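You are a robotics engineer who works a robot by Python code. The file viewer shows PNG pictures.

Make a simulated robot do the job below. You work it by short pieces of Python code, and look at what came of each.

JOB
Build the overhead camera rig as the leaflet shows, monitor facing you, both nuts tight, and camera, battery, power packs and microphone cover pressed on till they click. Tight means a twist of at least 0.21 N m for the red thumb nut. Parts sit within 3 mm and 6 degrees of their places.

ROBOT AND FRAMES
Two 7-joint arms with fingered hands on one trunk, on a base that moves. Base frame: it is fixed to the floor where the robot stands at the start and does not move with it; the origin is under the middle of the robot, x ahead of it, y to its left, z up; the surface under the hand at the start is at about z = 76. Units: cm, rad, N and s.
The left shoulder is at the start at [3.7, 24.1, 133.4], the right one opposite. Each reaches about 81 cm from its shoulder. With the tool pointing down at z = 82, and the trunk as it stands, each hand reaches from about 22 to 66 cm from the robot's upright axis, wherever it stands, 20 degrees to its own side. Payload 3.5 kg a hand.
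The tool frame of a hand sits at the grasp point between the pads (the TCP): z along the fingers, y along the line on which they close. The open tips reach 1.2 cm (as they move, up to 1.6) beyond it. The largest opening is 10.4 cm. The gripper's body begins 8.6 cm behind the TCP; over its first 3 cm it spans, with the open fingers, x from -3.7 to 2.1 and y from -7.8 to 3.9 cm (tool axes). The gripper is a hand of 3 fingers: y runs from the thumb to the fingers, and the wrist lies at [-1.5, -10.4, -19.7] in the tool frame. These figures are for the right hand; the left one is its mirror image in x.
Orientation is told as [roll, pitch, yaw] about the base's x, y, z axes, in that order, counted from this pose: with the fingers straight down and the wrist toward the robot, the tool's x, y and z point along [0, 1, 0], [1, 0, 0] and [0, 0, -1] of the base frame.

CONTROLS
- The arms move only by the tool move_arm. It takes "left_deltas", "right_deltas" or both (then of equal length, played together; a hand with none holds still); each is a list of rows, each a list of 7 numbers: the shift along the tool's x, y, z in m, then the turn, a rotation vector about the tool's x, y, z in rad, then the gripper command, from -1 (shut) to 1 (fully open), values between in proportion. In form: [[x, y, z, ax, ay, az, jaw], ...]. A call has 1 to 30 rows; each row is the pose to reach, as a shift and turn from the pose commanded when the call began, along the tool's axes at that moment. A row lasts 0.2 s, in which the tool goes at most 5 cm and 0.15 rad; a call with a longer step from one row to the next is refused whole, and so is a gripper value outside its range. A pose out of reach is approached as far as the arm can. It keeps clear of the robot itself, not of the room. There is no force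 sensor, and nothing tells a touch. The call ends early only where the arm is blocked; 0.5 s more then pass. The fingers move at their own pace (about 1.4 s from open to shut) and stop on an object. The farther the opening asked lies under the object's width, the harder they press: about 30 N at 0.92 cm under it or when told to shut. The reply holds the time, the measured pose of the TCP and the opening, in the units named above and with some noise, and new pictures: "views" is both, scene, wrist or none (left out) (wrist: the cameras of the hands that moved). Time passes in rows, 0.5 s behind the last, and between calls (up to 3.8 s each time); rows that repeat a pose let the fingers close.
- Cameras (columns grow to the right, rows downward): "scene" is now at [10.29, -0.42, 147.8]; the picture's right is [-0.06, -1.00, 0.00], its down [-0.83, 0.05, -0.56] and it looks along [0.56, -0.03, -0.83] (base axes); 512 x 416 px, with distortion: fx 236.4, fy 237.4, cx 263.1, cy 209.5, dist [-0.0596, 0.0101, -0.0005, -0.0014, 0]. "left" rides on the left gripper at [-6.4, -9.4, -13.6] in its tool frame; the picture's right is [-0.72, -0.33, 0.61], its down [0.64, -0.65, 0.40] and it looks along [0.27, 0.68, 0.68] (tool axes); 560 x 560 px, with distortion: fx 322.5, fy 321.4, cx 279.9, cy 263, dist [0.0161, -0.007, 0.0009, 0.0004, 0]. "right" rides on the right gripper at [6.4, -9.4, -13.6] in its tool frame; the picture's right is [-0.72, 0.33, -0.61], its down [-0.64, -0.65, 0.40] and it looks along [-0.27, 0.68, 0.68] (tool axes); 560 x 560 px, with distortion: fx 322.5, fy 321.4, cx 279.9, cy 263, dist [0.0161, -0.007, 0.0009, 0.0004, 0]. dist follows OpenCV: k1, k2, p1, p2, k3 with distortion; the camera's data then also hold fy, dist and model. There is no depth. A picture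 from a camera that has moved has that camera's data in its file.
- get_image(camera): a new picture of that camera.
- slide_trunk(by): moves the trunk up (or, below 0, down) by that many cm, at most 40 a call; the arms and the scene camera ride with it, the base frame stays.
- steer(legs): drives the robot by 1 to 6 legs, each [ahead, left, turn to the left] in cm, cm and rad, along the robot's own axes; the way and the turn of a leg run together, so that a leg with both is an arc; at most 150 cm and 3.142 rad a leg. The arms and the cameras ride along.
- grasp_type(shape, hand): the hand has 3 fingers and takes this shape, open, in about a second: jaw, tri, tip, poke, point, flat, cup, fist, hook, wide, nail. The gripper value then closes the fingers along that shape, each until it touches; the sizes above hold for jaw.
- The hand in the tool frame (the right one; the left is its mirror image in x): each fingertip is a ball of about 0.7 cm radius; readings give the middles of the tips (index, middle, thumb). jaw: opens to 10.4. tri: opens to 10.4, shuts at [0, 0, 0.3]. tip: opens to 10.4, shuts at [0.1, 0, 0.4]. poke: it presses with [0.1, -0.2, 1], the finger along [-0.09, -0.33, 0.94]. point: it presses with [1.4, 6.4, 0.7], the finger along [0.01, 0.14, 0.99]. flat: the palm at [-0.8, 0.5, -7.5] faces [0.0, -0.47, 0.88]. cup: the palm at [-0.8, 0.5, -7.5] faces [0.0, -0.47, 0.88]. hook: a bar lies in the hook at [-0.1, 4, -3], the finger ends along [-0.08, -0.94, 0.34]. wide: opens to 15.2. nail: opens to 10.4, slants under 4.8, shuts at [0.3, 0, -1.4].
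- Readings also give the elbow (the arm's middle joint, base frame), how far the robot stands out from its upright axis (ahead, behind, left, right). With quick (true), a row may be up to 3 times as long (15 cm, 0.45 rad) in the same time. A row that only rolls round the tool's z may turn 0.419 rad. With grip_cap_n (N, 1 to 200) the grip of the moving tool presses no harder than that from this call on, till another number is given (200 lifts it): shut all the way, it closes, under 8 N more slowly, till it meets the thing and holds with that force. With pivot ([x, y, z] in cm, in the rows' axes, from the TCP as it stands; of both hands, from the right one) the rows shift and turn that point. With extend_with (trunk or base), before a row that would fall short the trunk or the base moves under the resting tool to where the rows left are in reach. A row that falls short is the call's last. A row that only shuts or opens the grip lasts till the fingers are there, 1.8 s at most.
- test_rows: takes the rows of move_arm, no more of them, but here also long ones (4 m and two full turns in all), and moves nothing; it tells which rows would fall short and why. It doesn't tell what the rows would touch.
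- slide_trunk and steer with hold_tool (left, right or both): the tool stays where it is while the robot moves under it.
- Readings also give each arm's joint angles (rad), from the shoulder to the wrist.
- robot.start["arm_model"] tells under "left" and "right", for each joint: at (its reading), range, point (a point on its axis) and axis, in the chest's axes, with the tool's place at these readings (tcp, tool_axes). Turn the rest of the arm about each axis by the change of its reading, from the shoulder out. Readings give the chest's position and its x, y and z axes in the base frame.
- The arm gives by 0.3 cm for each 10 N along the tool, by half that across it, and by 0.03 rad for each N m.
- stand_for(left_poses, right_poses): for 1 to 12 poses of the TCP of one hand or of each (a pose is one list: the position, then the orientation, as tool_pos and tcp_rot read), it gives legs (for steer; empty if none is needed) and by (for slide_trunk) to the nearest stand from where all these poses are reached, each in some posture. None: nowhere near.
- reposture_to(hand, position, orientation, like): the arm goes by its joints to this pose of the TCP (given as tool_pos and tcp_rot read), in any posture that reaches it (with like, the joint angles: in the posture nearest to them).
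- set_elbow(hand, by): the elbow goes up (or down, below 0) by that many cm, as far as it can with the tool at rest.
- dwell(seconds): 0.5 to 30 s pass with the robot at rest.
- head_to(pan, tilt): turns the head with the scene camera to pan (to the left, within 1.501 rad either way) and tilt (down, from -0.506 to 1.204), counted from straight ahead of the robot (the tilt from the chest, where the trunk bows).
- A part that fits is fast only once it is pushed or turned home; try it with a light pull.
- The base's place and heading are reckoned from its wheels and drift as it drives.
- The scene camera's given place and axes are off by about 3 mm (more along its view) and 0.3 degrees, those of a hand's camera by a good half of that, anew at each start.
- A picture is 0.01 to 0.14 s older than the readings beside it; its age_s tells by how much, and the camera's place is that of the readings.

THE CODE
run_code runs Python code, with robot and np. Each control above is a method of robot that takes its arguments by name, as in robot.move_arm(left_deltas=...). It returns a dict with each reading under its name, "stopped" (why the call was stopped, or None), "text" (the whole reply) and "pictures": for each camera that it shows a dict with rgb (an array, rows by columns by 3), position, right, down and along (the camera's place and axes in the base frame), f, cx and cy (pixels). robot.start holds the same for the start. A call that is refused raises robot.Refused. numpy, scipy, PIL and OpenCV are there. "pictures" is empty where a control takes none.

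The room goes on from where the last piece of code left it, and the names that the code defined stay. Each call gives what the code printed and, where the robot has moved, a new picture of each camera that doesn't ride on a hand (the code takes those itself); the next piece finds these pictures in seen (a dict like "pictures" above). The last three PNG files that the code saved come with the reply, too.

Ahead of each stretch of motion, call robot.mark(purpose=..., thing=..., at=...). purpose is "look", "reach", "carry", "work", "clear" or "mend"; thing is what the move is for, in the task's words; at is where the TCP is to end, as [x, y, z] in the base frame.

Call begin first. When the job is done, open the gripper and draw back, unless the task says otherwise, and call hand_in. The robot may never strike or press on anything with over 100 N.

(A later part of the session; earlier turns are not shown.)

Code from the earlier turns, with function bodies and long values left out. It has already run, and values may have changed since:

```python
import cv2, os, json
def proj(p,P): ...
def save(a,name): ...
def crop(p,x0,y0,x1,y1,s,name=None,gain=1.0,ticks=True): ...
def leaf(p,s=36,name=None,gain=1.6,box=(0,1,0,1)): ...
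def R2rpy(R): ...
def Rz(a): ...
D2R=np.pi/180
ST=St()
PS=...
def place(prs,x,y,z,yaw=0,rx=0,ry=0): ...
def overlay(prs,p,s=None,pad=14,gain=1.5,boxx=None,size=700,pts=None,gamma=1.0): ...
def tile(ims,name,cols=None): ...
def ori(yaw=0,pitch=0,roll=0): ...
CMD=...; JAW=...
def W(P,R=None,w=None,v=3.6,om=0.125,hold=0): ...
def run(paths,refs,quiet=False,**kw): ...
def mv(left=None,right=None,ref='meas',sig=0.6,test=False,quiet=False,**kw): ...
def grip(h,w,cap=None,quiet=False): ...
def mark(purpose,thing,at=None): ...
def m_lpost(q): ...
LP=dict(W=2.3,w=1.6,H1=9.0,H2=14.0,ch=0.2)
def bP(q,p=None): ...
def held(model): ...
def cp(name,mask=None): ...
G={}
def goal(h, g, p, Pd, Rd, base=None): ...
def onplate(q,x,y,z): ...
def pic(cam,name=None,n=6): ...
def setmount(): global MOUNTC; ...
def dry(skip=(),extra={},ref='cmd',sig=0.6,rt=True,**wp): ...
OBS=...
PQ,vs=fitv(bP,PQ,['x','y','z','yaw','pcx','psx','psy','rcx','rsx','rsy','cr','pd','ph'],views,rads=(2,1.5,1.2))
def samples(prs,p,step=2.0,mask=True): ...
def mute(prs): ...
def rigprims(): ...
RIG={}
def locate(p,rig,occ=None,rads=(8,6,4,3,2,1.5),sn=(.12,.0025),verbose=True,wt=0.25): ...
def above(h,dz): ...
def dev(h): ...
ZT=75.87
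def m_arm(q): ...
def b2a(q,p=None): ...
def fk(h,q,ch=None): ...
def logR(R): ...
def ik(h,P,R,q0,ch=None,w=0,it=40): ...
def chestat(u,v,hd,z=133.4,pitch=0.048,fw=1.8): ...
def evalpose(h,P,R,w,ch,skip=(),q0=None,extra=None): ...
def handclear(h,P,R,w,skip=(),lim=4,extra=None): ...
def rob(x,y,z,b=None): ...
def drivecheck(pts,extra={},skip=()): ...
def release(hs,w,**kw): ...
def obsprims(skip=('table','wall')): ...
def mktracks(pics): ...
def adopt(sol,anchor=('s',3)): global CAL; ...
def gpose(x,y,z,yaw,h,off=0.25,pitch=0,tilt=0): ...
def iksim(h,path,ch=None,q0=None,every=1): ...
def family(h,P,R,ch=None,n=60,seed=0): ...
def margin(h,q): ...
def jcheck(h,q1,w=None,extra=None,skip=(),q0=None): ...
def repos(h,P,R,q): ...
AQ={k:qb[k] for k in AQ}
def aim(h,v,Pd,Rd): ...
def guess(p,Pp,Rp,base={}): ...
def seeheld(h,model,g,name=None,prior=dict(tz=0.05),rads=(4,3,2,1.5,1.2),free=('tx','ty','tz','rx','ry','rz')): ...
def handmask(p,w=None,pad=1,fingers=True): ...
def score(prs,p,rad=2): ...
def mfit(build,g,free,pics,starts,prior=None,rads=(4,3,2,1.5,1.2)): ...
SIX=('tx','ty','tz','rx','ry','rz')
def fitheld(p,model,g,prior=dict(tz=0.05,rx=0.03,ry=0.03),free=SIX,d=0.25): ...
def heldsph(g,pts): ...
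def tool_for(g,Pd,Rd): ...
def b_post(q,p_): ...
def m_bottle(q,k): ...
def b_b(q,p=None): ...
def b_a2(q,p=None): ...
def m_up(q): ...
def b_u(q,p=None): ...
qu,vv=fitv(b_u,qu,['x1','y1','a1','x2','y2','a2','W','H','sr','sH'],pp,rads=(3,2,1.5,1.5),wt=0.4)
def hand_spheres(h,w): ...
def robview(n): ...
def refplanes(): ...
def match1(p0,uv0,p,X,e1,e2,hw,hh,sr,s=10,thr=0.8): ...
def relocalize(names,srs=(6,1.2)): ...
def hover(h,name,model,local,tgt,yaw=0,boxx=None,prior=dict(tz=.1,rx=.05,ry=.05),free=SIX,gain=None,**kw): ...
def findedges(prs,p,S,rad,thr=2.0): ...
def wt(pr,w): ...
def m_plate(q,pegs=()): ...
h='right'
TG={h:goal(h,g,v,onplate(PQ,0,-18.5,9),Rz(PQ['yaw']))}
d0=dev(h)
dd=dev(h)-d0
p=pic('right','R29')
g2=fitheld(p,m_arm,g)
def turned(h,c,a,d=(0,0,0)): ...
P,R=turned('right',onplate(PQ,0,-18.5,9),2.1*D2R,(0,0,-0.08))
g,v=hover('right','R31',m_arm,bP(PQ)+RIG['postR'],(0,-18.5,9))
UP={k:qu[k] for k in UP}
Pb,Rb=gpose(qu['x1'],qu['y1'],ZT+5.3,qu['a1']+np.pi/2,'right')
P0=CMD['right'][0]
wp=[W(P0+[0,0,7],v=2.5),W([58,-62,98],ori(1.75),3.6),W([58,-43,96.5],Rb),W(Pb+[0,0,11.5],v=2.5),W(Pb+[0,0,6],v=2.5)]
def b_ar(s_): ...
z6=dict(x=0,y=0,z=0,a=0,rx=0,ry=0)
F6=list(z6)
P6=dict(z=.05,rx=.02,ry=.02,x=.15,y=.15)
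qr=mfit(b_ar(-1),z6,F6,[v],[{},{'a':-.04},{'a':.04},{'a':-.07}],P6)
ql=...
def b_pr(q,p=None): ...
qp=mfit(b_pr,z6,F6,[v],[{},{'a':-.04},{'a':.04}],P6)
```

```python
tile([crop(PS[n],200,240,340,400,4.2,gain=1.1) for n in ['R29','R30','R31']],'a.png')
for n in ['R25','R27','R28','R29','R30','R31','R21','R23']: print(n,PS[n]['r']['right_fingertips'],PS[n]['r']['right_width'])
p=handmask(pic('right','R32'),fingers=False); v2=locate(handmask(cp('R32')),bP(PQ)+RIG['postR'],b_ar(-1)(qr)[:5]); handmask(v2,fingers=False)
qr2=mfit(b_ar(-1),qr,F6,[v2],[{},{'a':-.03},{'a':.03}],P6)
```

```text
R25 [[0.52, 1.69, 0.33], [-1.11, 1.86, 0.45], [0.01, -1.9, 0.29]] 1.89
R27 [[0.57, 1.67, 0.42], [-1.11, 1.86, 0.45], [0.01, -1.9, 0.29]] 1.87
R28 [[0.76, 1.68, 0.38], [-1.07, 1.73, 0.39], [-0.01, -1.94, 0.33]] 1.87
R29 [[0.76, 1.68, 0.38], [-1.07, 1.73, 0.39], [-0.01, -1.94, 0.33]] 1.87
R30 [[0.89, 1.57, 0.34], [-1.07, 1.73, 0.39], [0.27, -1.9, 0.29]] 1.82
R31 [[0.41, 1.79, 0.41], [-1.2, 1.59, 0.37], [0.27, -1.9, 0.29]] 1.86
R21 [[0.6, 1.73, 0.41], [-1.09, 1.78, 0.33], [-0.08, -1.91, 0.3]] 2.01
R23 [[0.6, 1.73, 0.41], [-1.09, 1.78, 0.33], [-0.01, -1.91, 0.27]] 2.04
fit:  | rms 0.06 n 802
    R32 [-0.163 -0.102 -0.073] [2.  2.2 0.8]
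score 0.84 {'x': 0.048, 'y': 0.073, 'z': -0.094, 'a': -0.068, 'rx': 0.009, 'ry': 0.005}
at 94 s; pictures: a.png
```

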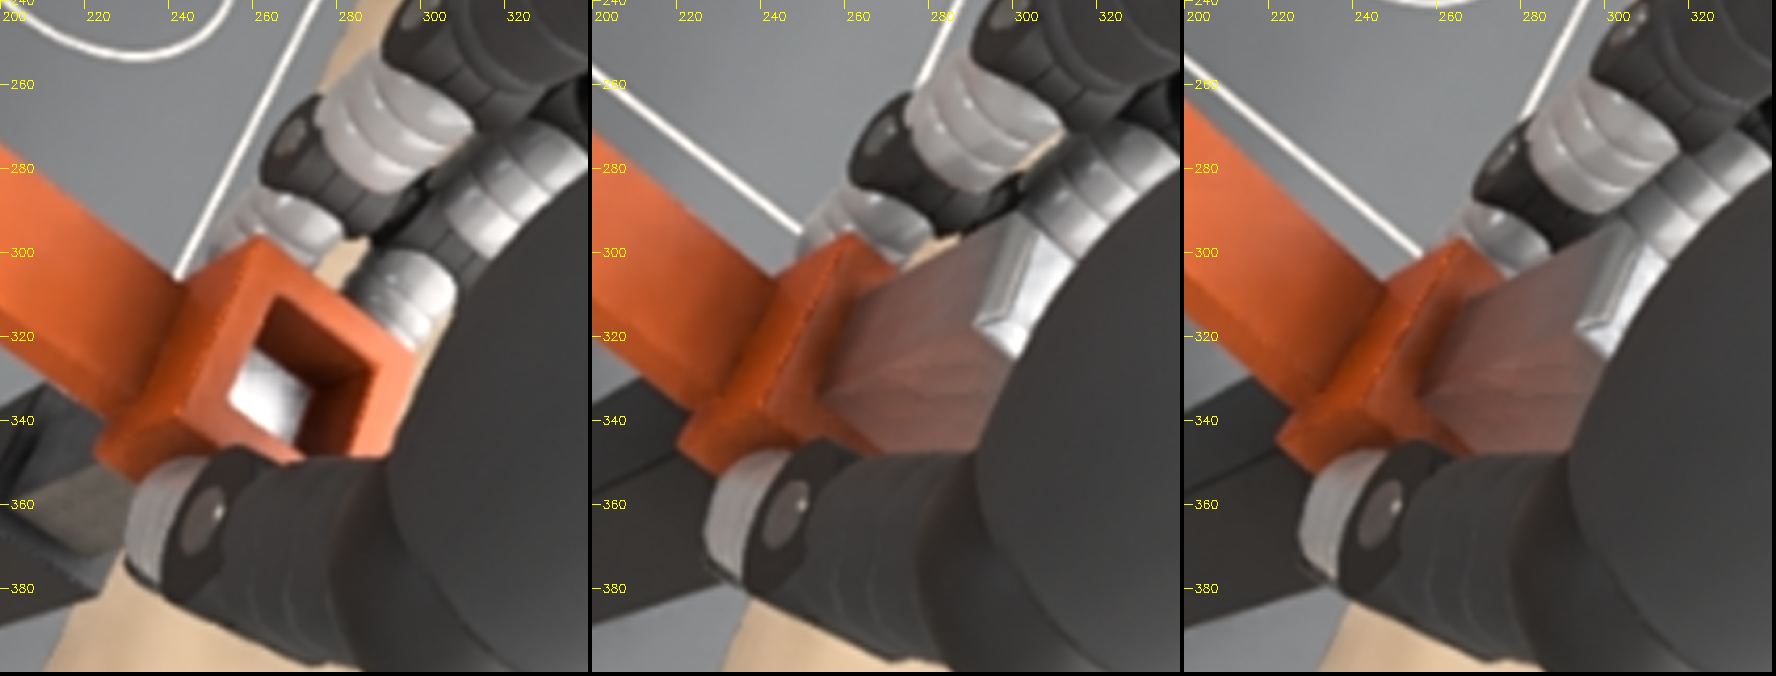

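```python
mark('mend','right lamp arm, squaring it on its post',CMD['right'][0])
P,R=CMD['right']
run({'right':[(P+[0,0,0.12],R,0.8)]*3},{'right':CMD['right']},grip_cap_n=6); print(ST.r['right_fingertips'])
def armyaw(name,q0):
    pic('right',name); v2=locate(handmask(cp(name)),bP(PQ)+RIG['postR'],b_ar(-1)(q0)[:5]); handmask(v2,fingers=False)
    q1=mfit(b_ar(-1),q0,F6,[v2],[{},{'a':-.03},{'a':.03},{'a':.06}],P6); save(overlay(b_ar(-1)(q1)[:5],v2,size=900,pad=30,gain=1.1),'a.png'); return q1
qr2=armyaw('R33',qr)
```

```text
right t=95.4 [ 52.915 -82.767  87.58 ] rpy [ 0.516  0.458 90.141] dev [-0.017  0.074  0.012] drot(mrad) [ 2.  2. -3.] w 2.05 elb [ 27. -93. 113.] q [-0.34  0.78  0.47  1.42  1.5  -1.42 -1.6 ]
[[0.58, 1.73, 0.4], [-1.18, 1.72, 0.35], [0.14, -2.07, 0.34]]
fit:  | rms 0.07 n 802
    R33 [-0.2   -0.014 -0.154] [-1.3  1.1 -0.8]
score 0.87 {'x': 0.074, 'y': 0.017, 'z': -0.031, 'a': -0.025, 'rx': -0.006, 'ry': 0.01}
at 95 s; pictures: scene, a.png
```

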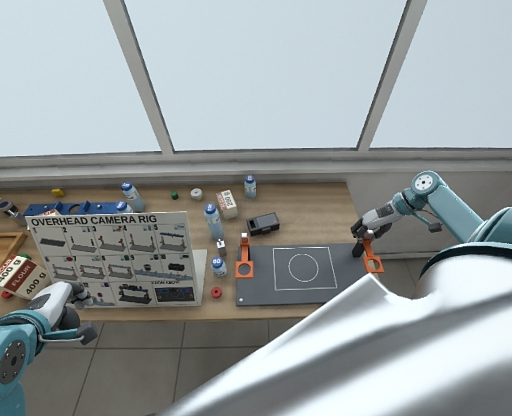

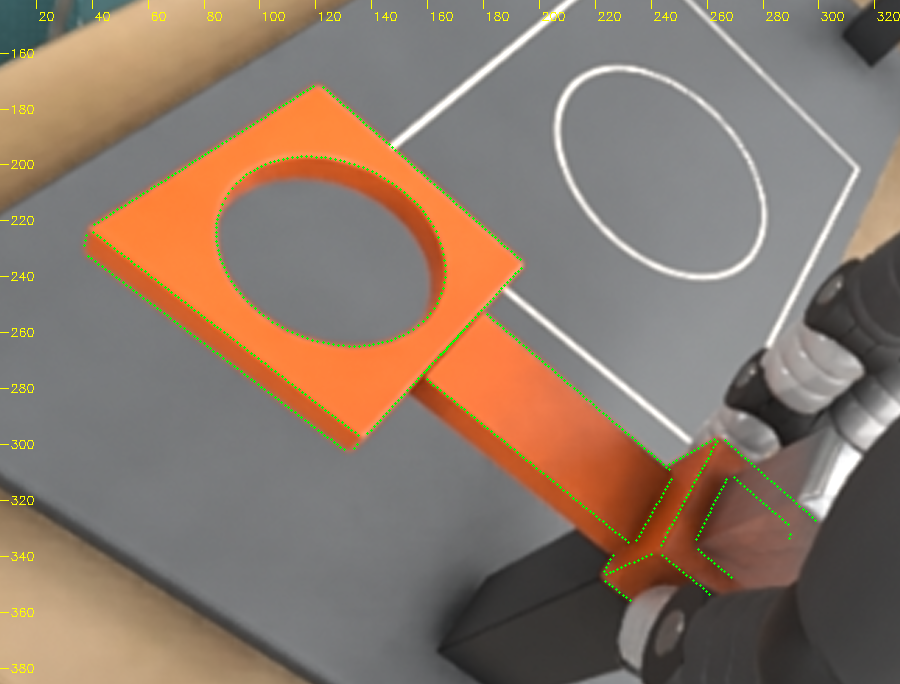

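```python
P,R=turned('right',onplate(PQ,0,-18.5,9),1.3*D2R)
mv(right=[W(P,R,om=0.02)],ref='cmd')
mark('clear','lamp arm on the right post',P+[0,0,7])
release(['right'],4.6,grip_cap_n=12)
qr2=armyaw('R34',qr2)
```

```text
right t=96.2 [ 52.934 -82.754  87.59 ] rpy [ 0.344  0.516 91.287] dev [0.006 0.088 0.022] drot(mrad) [ 1. -1. -5.] w 2.07 elb [ 27. -93. 113.] q [-0.34  0.78  0.47  1.41  1.5  -1.43 -1.61]
right t=97.6 [ 52.934 -82.754  87.59 ] rpy [ 0.344  0.516 91.402] dev [0.006 0.088 0.022] drot(mrad) [ 1. -1. -3.] w 4.32 elb [ 27. -93. 113.] q [-0.33  0.78  0.46  1.41  1.51 -1.43 -1.62]
fit:  | rms 0.06 n 796
    R34 [-0.215  0.017 -0.143] [-1.2  0.1  0.3]
score 0.83 {'x': 0.064, 'y': 0.049, 'z': -0.062, 'a': -0.001, 'rx': 0.011, 'ry': -0.021}
at 98 s; pictures: scene, a.png
```

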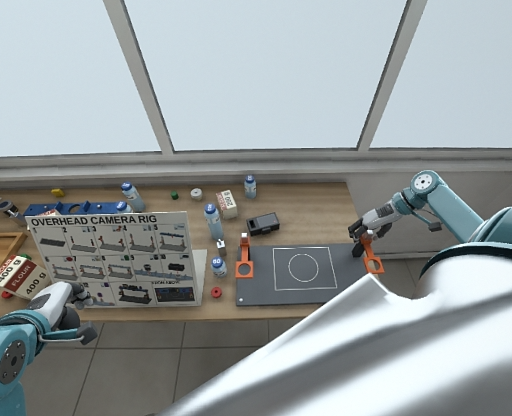

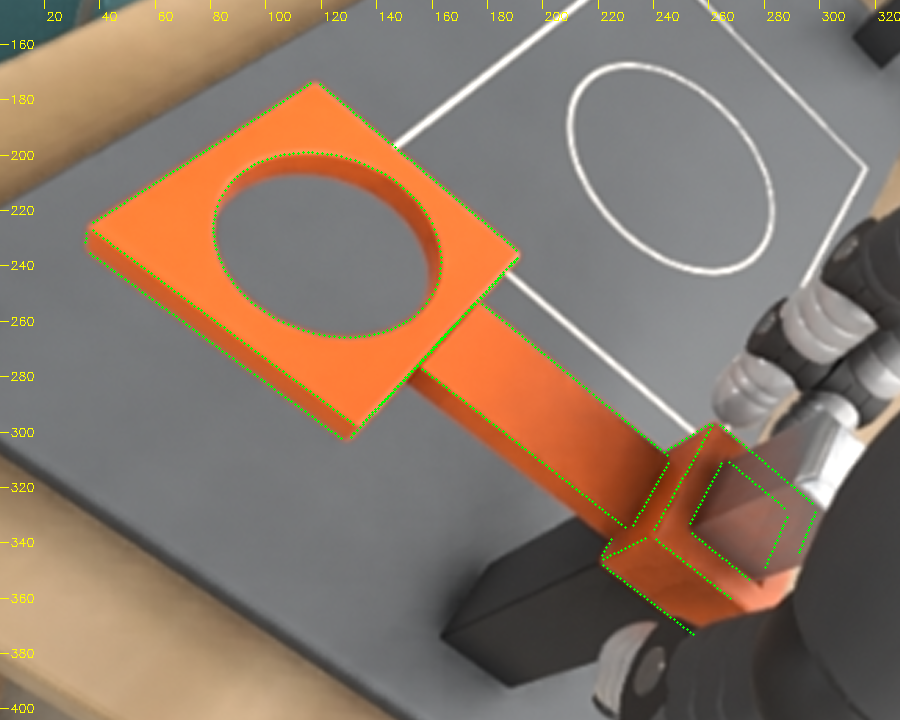

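```python
P0=CMD['right'][0]
wp=[W(P0+[0,0,6.5],v=2.5),W([58.5,-66,95],ori(1.75),3.7),W([58.3,-48,91],Rb),W([57.3,-40,89.5],v=2.5),W(Pb+[0,0,6.3],v=2)]
pa=dry(right=wp+[W(Pb)],skip=('table','up1'))
```

```text
right n 22 end [ 55.45  -37.827  81.17 ] rpy [  0.    0.  105.8] ikerr 0.01 q [ 0.66  0.16 -0.48  0.8   1.05 -1.1  -1.34] elb [ 40. -65. 110.] | postR 0.5(thumb@1), armR 0.6(thumb@0), postL 0.9(thumb@19), armL 2.2(thumb@20), b60 2.2(finger@21), b180 2.6(back@21), plate 3.8(thumb@21), leaflet 3.9(finger@21)
arm-arm 28.7
every row is in reach
at 98 s; pictures: scene
```

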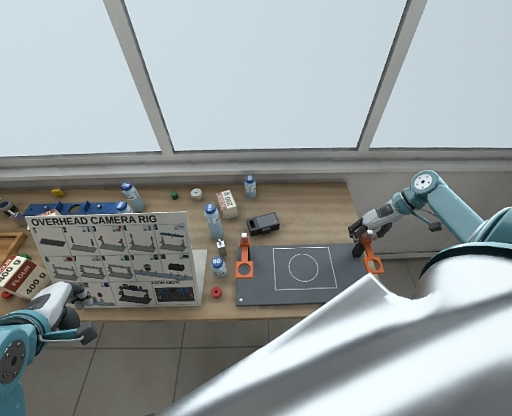

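```python
mark('reach','upper post beside the plate',Pb)
mv(right=wp,ref='cmd')
r35=handmask(pic('right','R35'))
def b_u1(q,p=None): return place(m_up(UP),q['x1'],q['y1'],ZT,q['a1'])
qu=mfit(b_u1,qu,['x1','y1','a1'],[r35],[{},{'y1':.2},{'y1':-.2},{'x1':.2},{'x1':-.2}])
Pb,Rb=gpose(qu['x1'],qu['y1'],ZT+5.3,qu['a1']+np.pi/2,'right'); Pc,Rc=aim('right',r35,Pb,Rb); print(Pc-Pb)
save(overlay(b_u1(qu)+RIG['postL']+RIG['armL']+OBS['b60'],r35,boxx=(0,180,360,560),size=1200,gain=1.1),'a.png')
```

```text
right t=101.9 [ 55.448 -37.746  87.49 ] rpy [ -0.057   0.    105.726] dev [-0.003  0.081  0.02 ] drot(mrad) [ 0. -1. -1.] w 3.57 elb [ 40. -67. 110.] q [ 0.62  0.24 -0.48  1.12  1.02 -1.25 -1.12]
score 0.62 {'x1': 55.832, 'y1': -37.477, 'a1': 0.268}
[-0.123 -0.23  -0.035]
at 102 s; pictures: scene, a.png
```

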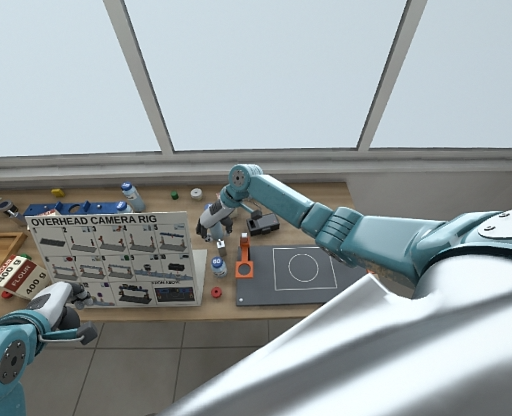

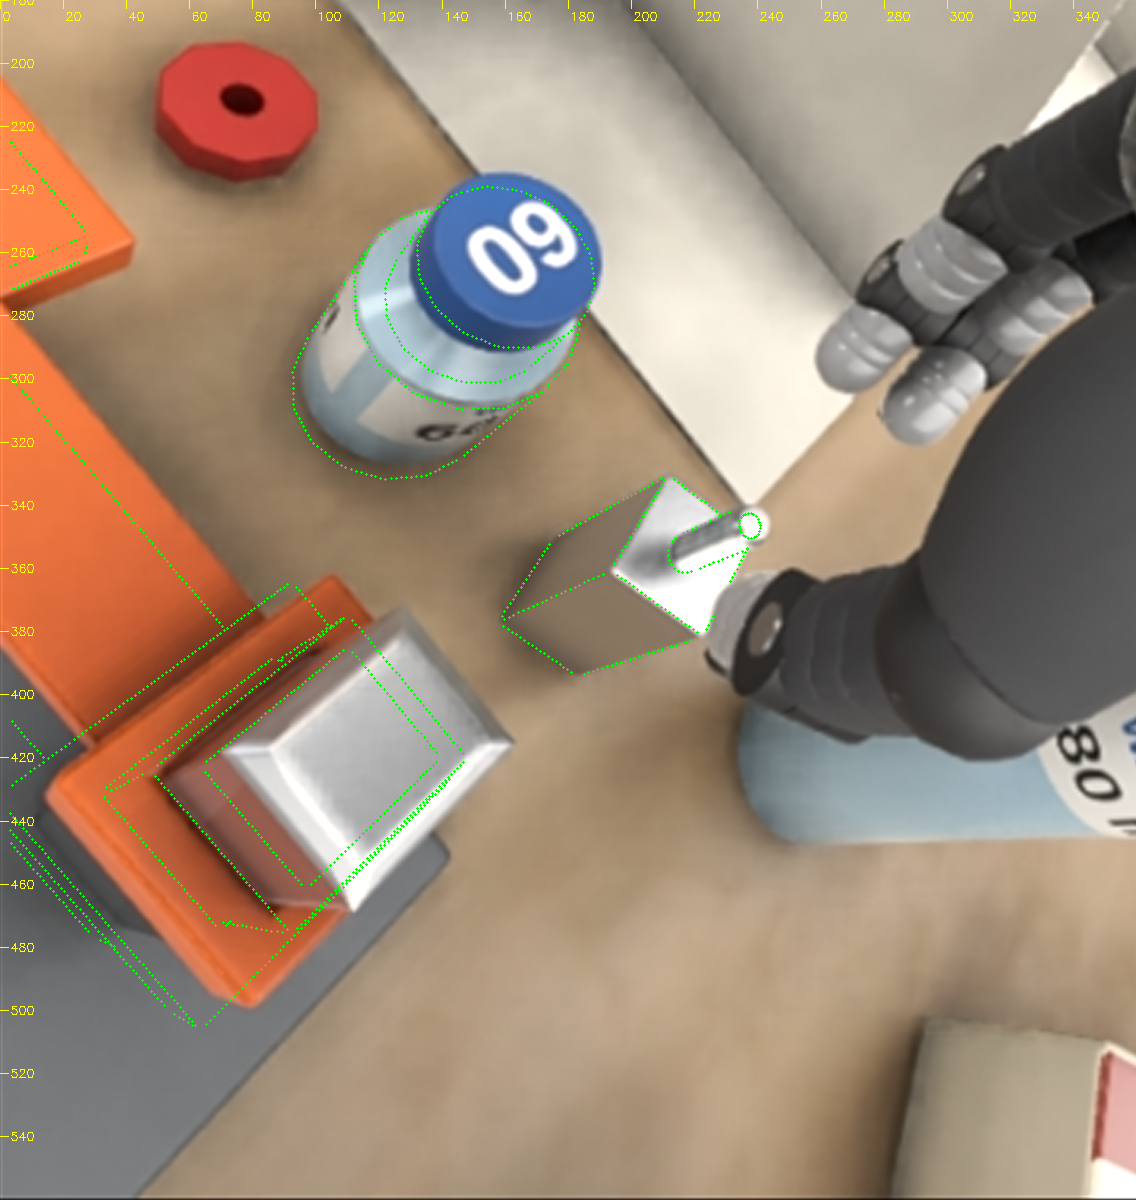

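```python
mv(right=[W(Pc+[0,0,4],Rc,v=1.8),W(Pc,v=1.6)],ref='cmd')
grip('right',0.8,cap=12)
p=pic('right','R36'); G['right']=g=fitheld(p,m_up,guess(p,[qu['x1'],qu['y1'],ZT],Rz(qu['a1']),UP),prior=dict(tz=0.1,rx=.03,ry=.03))
save(overlay(held(m_up)(g,p),p,boxx=(100,240,360,480),size=1000,gain=1.1),'a.png')
OBS.pop('up1',None)
UPS=[(0,0,1,1.5),(0,0,3,1.5),(0,0,5,1.5)]
Pt,Rt=tool_for(g,onplate(PQ,0,-18.5,15.2),Rz(PQ['yaw'])); P0=CMD['right'][0]
wp=[W(P0+[0,0,3],v=2),W(P0+[1.3,-0.8,7],v=2.5),W([58.8,-46,91.5],v=3),W([59,-60,97],ori(1.7)),W(Pt+[0,0,2.5],Rt),W(Pt,v=1.5)]
dry(right=wp,extra={'right':heldsph(g,UPS)},skip=('table',));
```

```text
right t=103.5 [ 55.508 -37.746  81.11 ] rpy [  0.     -0.172 105.267] dev [ 0.04   0.027 -0.025] drot(mrad) [ 4. -1. -4.] w 3.57 elb [ 40. -64. 110.] q [ 0.66  0.16 -0.48  0.81  1.04 -1.1  -1.33]
right t=104.7 [ 55.497 -37.799  81.07 ] rpy [  0.115  -0.057 105.267] dev [ 0.028 -0.025 -0.065] drot(mrad) [ 2.  1. -4.] w 1.8 elb [ 40. -64. 110.] q [ 0.65  0.16 -0.48  0.81  1.04 -1.1  -1.33]
tips [[0.66, 1.46, 0.46], [-1.11, 1.7, 0.29], [0.1, -1.76, 0.34]]
score 0.30 {'tx': 0.306, 'ty': -0.288, 'tz': 5.253, 'rx': 0.045, 'ry': 0.032, 'rz': 1.49}
right n 21 end [ 53.12  -83.002  97.625] rpy [-1.9 -2.6 85.3] ikerr 0.01 q [-0.5   0.8   0.76  1.69  1.61 -1.51 -1.37] elb [ 25. -95. 115.] | postR 0.9(held@20), postL 0.9(held@5), armL 2.1(held@5), b60 2.4(finger@0), b180 2.6(back@0), plate 3.4(held@0), armR 3.8(held@20), leaflet 4.0(held@0)
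arm-arm 29.2
every row is in reach
at 105 s; pictures: scene, a.png
```

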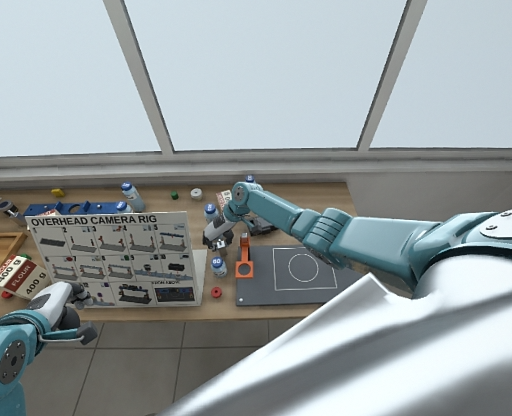

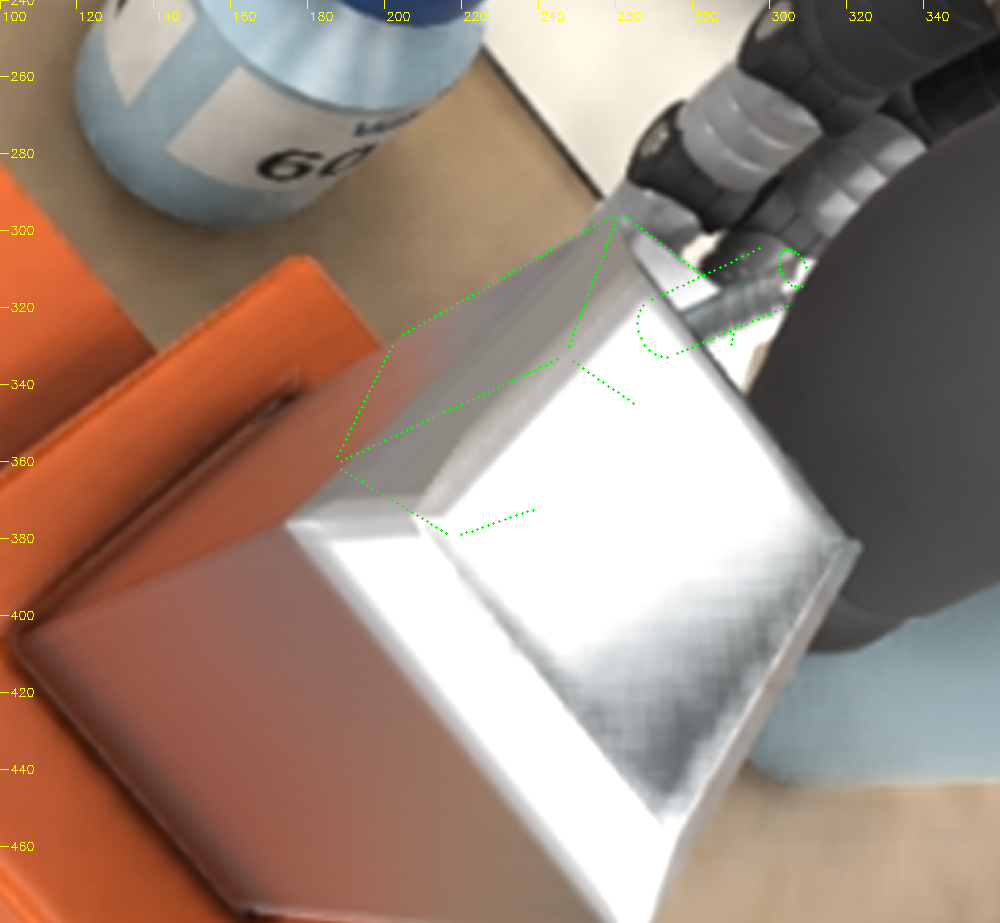

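```python
G['right']=g=guess(p,[qu['x1'],qu['y1'],ZT],Rz(qu['a1']),UP); print({k:round(g[k],3) for k in SIX})
Pt,Rt=tool_for(g,onplate(PQ,0,-18.5,15.3),Rz(PQ['yaw']))
wp=[W(P0+[0,0,3],v=2),W(P0+[1.5,-0.3,7],v=2.5),W([59.5,-45,92],v=3),W([59.5,-60,97],ori(1.7)),W(Pt+[0,0,2.5],Rt),W(Pt,v=1.5)]
dry(right=wp,extra={'right':heldsph(g,UPS)},skip=('table',))
mark('carry','upper post onto the right post',Pt-[0,0,4.3])
mv(right=wp,ref='cmd')
```

```text
{'tx': np.float64(-0.302), 'ty': np.float64(0.065), 'tz': np.float64(5.297), 'rx': np.float64(-0.0), 'ry': np.float64(-0.001), 'rz': np.float64(1.569)}
right n 21 end [ 52.684 -83.105  97.755] rpy [ 0.1  0.  89.8] ikerr 0.01 q [-0.48  0.84  0.72  1.68  1.6  -1.57 -1.38] elb [ 26. -95. 116.] | postL 1.0(thumb@0), postR 1.0(held@20), b60 2.4(finger@0), b180 2.5(finger@4), armL 2.6(thumb@0), leaflet 3.5(held@0), armR 3.9(held@20), plate 3.9(held@0)
arm-arm 29.1
every row is in reach
right t=109.2 [ 52.675 -83.039  97.91 ] rpy [ 0.229 -0.115 89.797] dev [-0.009  0.066  0.155] drot(mrad) [2. 3. 1.] w 1.74 elb [ 26. -95. 116.] q [-0.46  0.83  0.73  1.68  1.58 -1.6  -1.38]
at 109 s; pictures: scene
```

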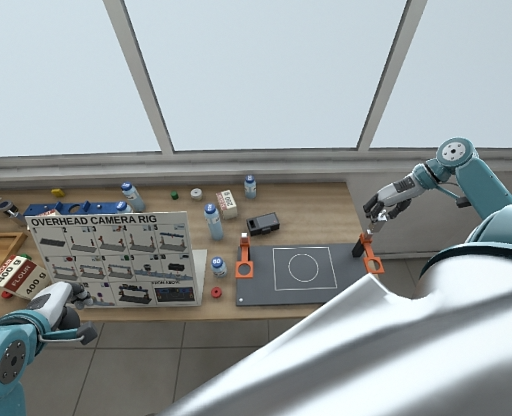

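```python
RIG['armR']=place(m_arm(AQ),*onplate(PQ,0.03,-18.47,8.97),PQ['yaw'],0,-0.021)
RIG['armL']=place(m_arm(AQ),*onplate(PQ,0.03,18.47,8.97),PQ['yaw']-0.006,0,-0.021)
g,v=hover('right','R37',m_up,bP(PQ)+RIG['postR']+RIG['armR'],(0,-18.5,14))
```

```text
score 0.64 {'tx': -0.248, 'ty': -0.148, 'tz': 5.199, 'rx': 0.005, 'ry': -0.005, 'rz': 1.524}
fit:  | rms 0.07 n 1197
    R37 [-0.082 -0.109 -0.241] [-2.7  2.   0.1]
right part rel. target [-0.19  -0.289  1.414] deg [-0.27  -0.065  2.537]
at 109 s; pictures: right.png
```

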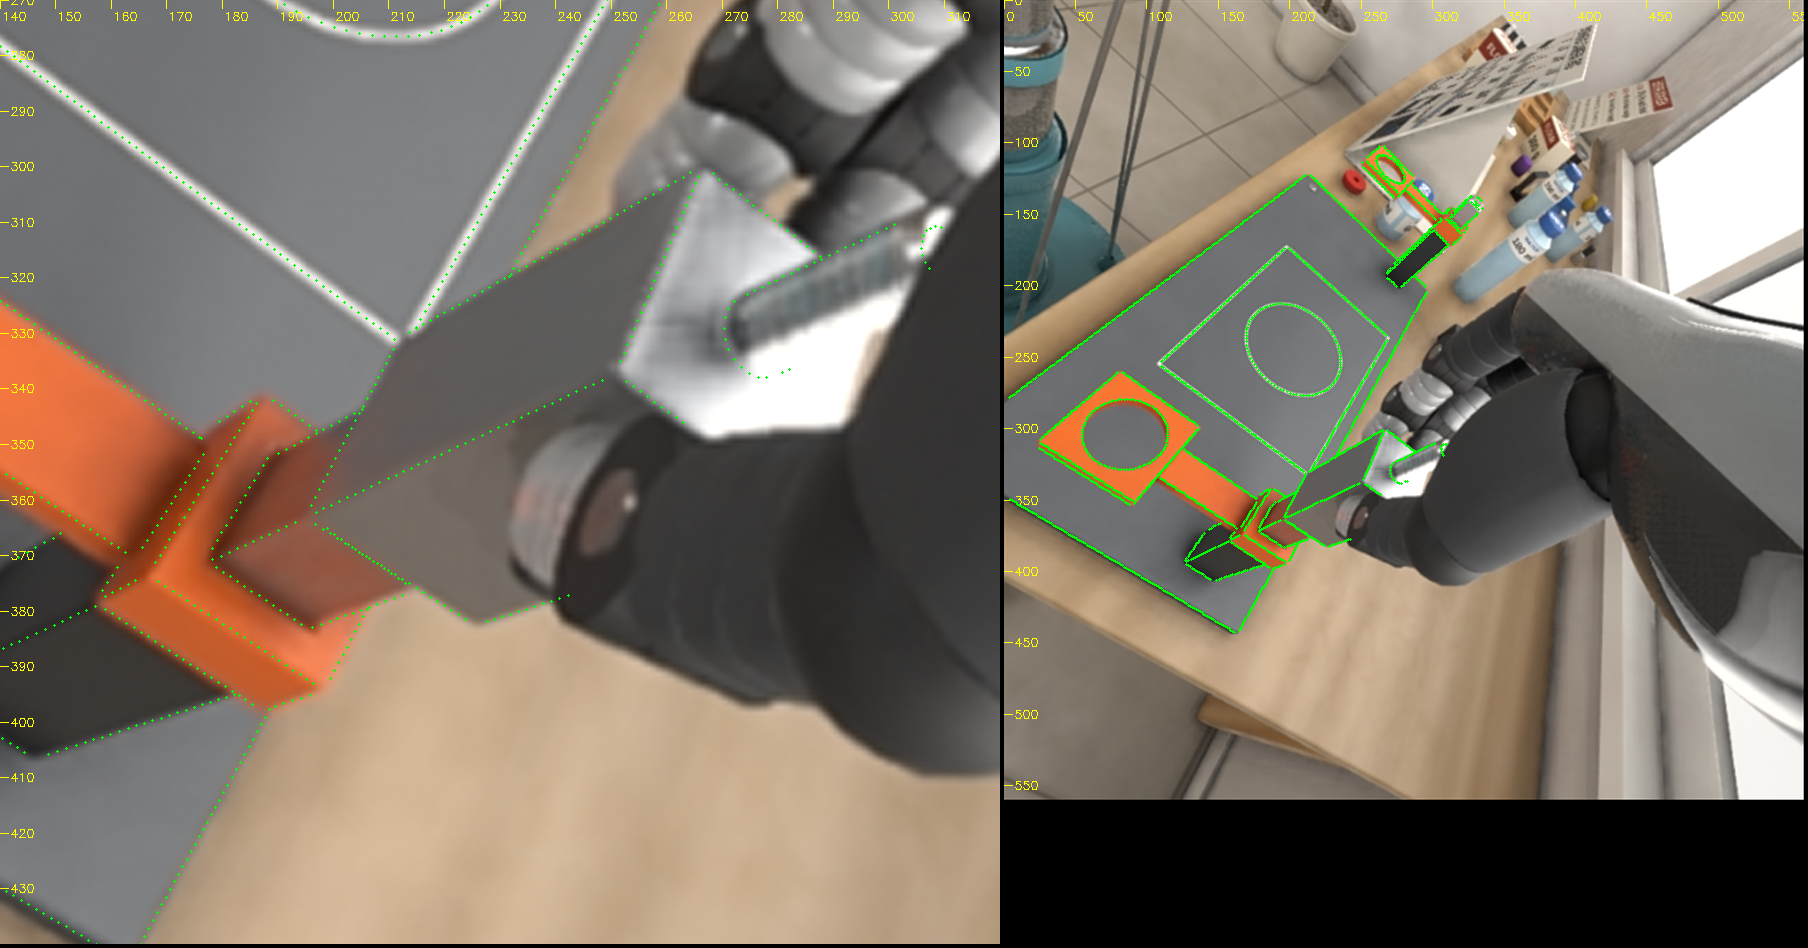

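```python
def deeper(h,g,dz):
    t=np.array([g['tx'],g['ty'],g['tz']]); d=t-MOUNTC[h][0]; t=t+d*dz/d[2]; return dict(g,tx=t[0],ty=t[1],tz=t[2])
g=deeper('right',g,0.08)
h='right'; TG={h:goal(h,g,v,onplate(PQ,0,-18.5,10.95),Rz(PQ['yaw']))}
print(TG[h][0]-CMD[h][0],R2rpy(TG[h][1])/D2R); d0=dev(h)
mv(right=[W(above(h,3.6),TG[h][1],v=0.6,om=0.03,hold=0.5),W(above(h,2.0),v=0.6)],ref='cmd')
dd=dev(h)-d0; print(dd)
p=pic('right','R38'); g2=fitheld(p,m_up,G[h])
if dd[2]<0.2 and abs(g2['tz']-G[h]['tz'])<0.2 and abs(g2['ry']-g['ry'])<0.05 and abs(g2['rx']-g['rx'])<0.05:
    mv(right=[W(above(h,0.6),v=0.8),W(above(h,-0.2),v=0.5)],ref='cmd'); print(dev(h)-d0)
    hover('right','R39',m_up,bP(PQ)+RIG['postR']+RIG['armR'],(0,-18.5,10.95))
else: save(overlay(rigprims()+held(m_up)(g2,p),p,boxx=(140,260,320,420),size=1000,gain=1.1),'a.png')
```

```text
[ 0.176  0.232 -4.383] [ 0.129 -0.261 87.218]
right t=110.9 [ 52.836 -82.78   95.45 ] rpy [ 0.286 -0.458 87.219] dev [-0.024  0.093  0.078] drot(mrad) [4. 3. 0.] w 1.75 elb [ 26. -94. 114.] q [-0.44  0.79  0.68  1.64  1.55 -1.54 -1.4 ]
[-0.015  0.027 -0.077]
score 0.69 {'tx': -0.212, 'ty': -0.163, 'tz': 5.169, 'rx': 0.002, 'ry': -0.004, 'rz': 1.545}
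right t=112.0 [ 52.825 -82.711  93.37 ] rpy [ 0.286 -0.573 87.219] dev [-0.035  0.162  0.198] drot(mrad) [6. 2. 0.] w 1.75 elb [ 26. -94. 114.] q [-0.42  0.78  0.64  1.59  1.53 -1.51 -1.44]
[-0.026  0.096  0.043]
score 0.65 {'tx': -0.21, 'ty': -0.163, 'tz': 5.131, 'rx': -0.001, 'ry': -0.005, 'rz': 1.549}
fit:  | rms 0.08 n 1239
    R39 [-0.381  0.081 -0.102] [ 1.   3.4 -0.8]
right part rel. target [-0.053  0.011  0.032] deg [ 0.711 -0.197 -1.303]
at 112 s; pictures: scene, right.png
```

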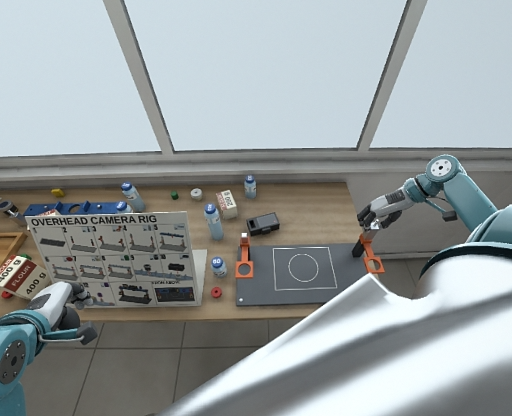

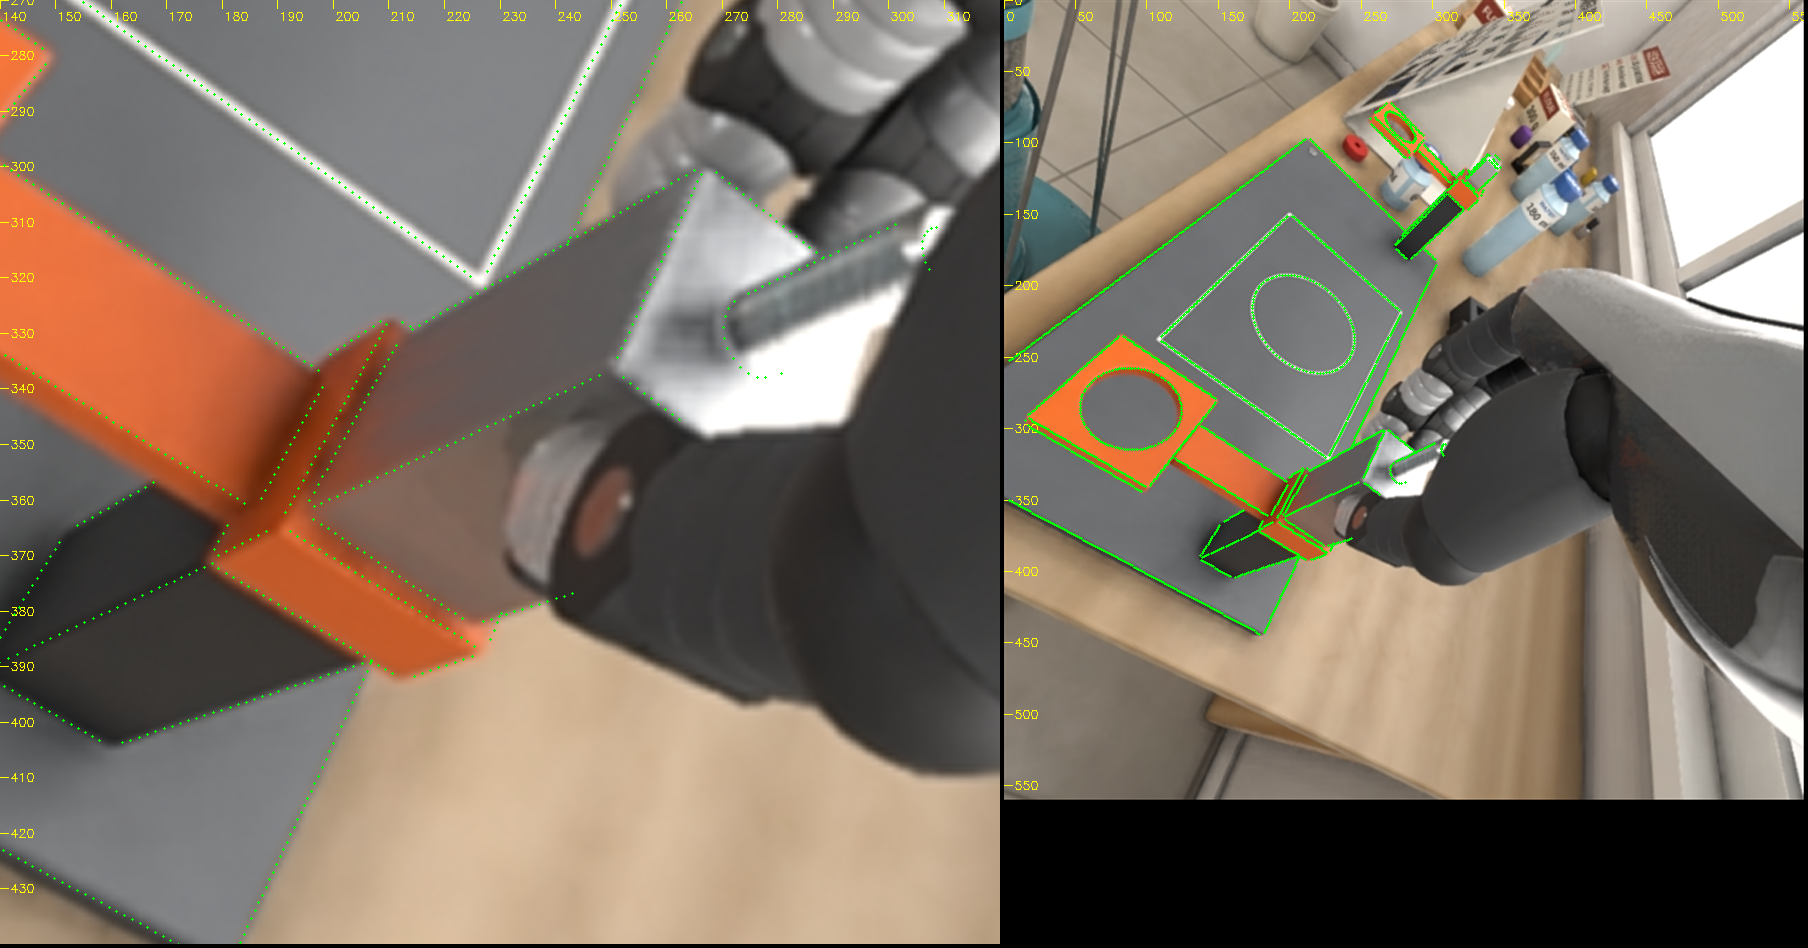

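```python
RIG['upR']=place(m_up(UP),*onplate(PQ,0,-18.5,10.95),PQ['yaw']); OBS['upR']=place(m_up(UP),*onplate(PQ,0,-18.5,10.95),PQ['yaw'])[:2]
def zoomat(n,X,half,size=440,gain=1.3):
    p=cp(n); u,v=proj(p,X); r=half*p['f']/((np.array(X)-p['position'])@p['along']); o=crop(p,u-r,v-r,u+r,v+r,size/(2*r),gain=gain); cv2.putText(o,n,(size-60,size-10),0,.6,(0,255,0),2); return o
tile([zoomat(n,[76.5,34.3,77.5],2.5) for n in ['R2','L1','L3','R24']]+[zoomat(n,[76.5,12.5,77.5],2.5) for n in ['R2','L0','R17','R24']],'a.png',4)
ims=[np.clip(leaf(cp(n),75,gain=g_,box=(0.58,1.0,0.5,0.72)),0,255).astype(np.uint8) for n,g_ in [('R0',1.4),('L27',2.0)]]
tile(ims,'b.png',1)
ims=[np.clip(leaf(cp(n),100,gain=g_,box=(0.76,1.0,0.14,0.3)),0,255).astype(np.uint8) for n,g_ in [('R0',1.4),('L27',2.0)]]
tile(ims,'c.png',2)
```

```text
at 112 s; pictures: a.png, b.png, c.png
```

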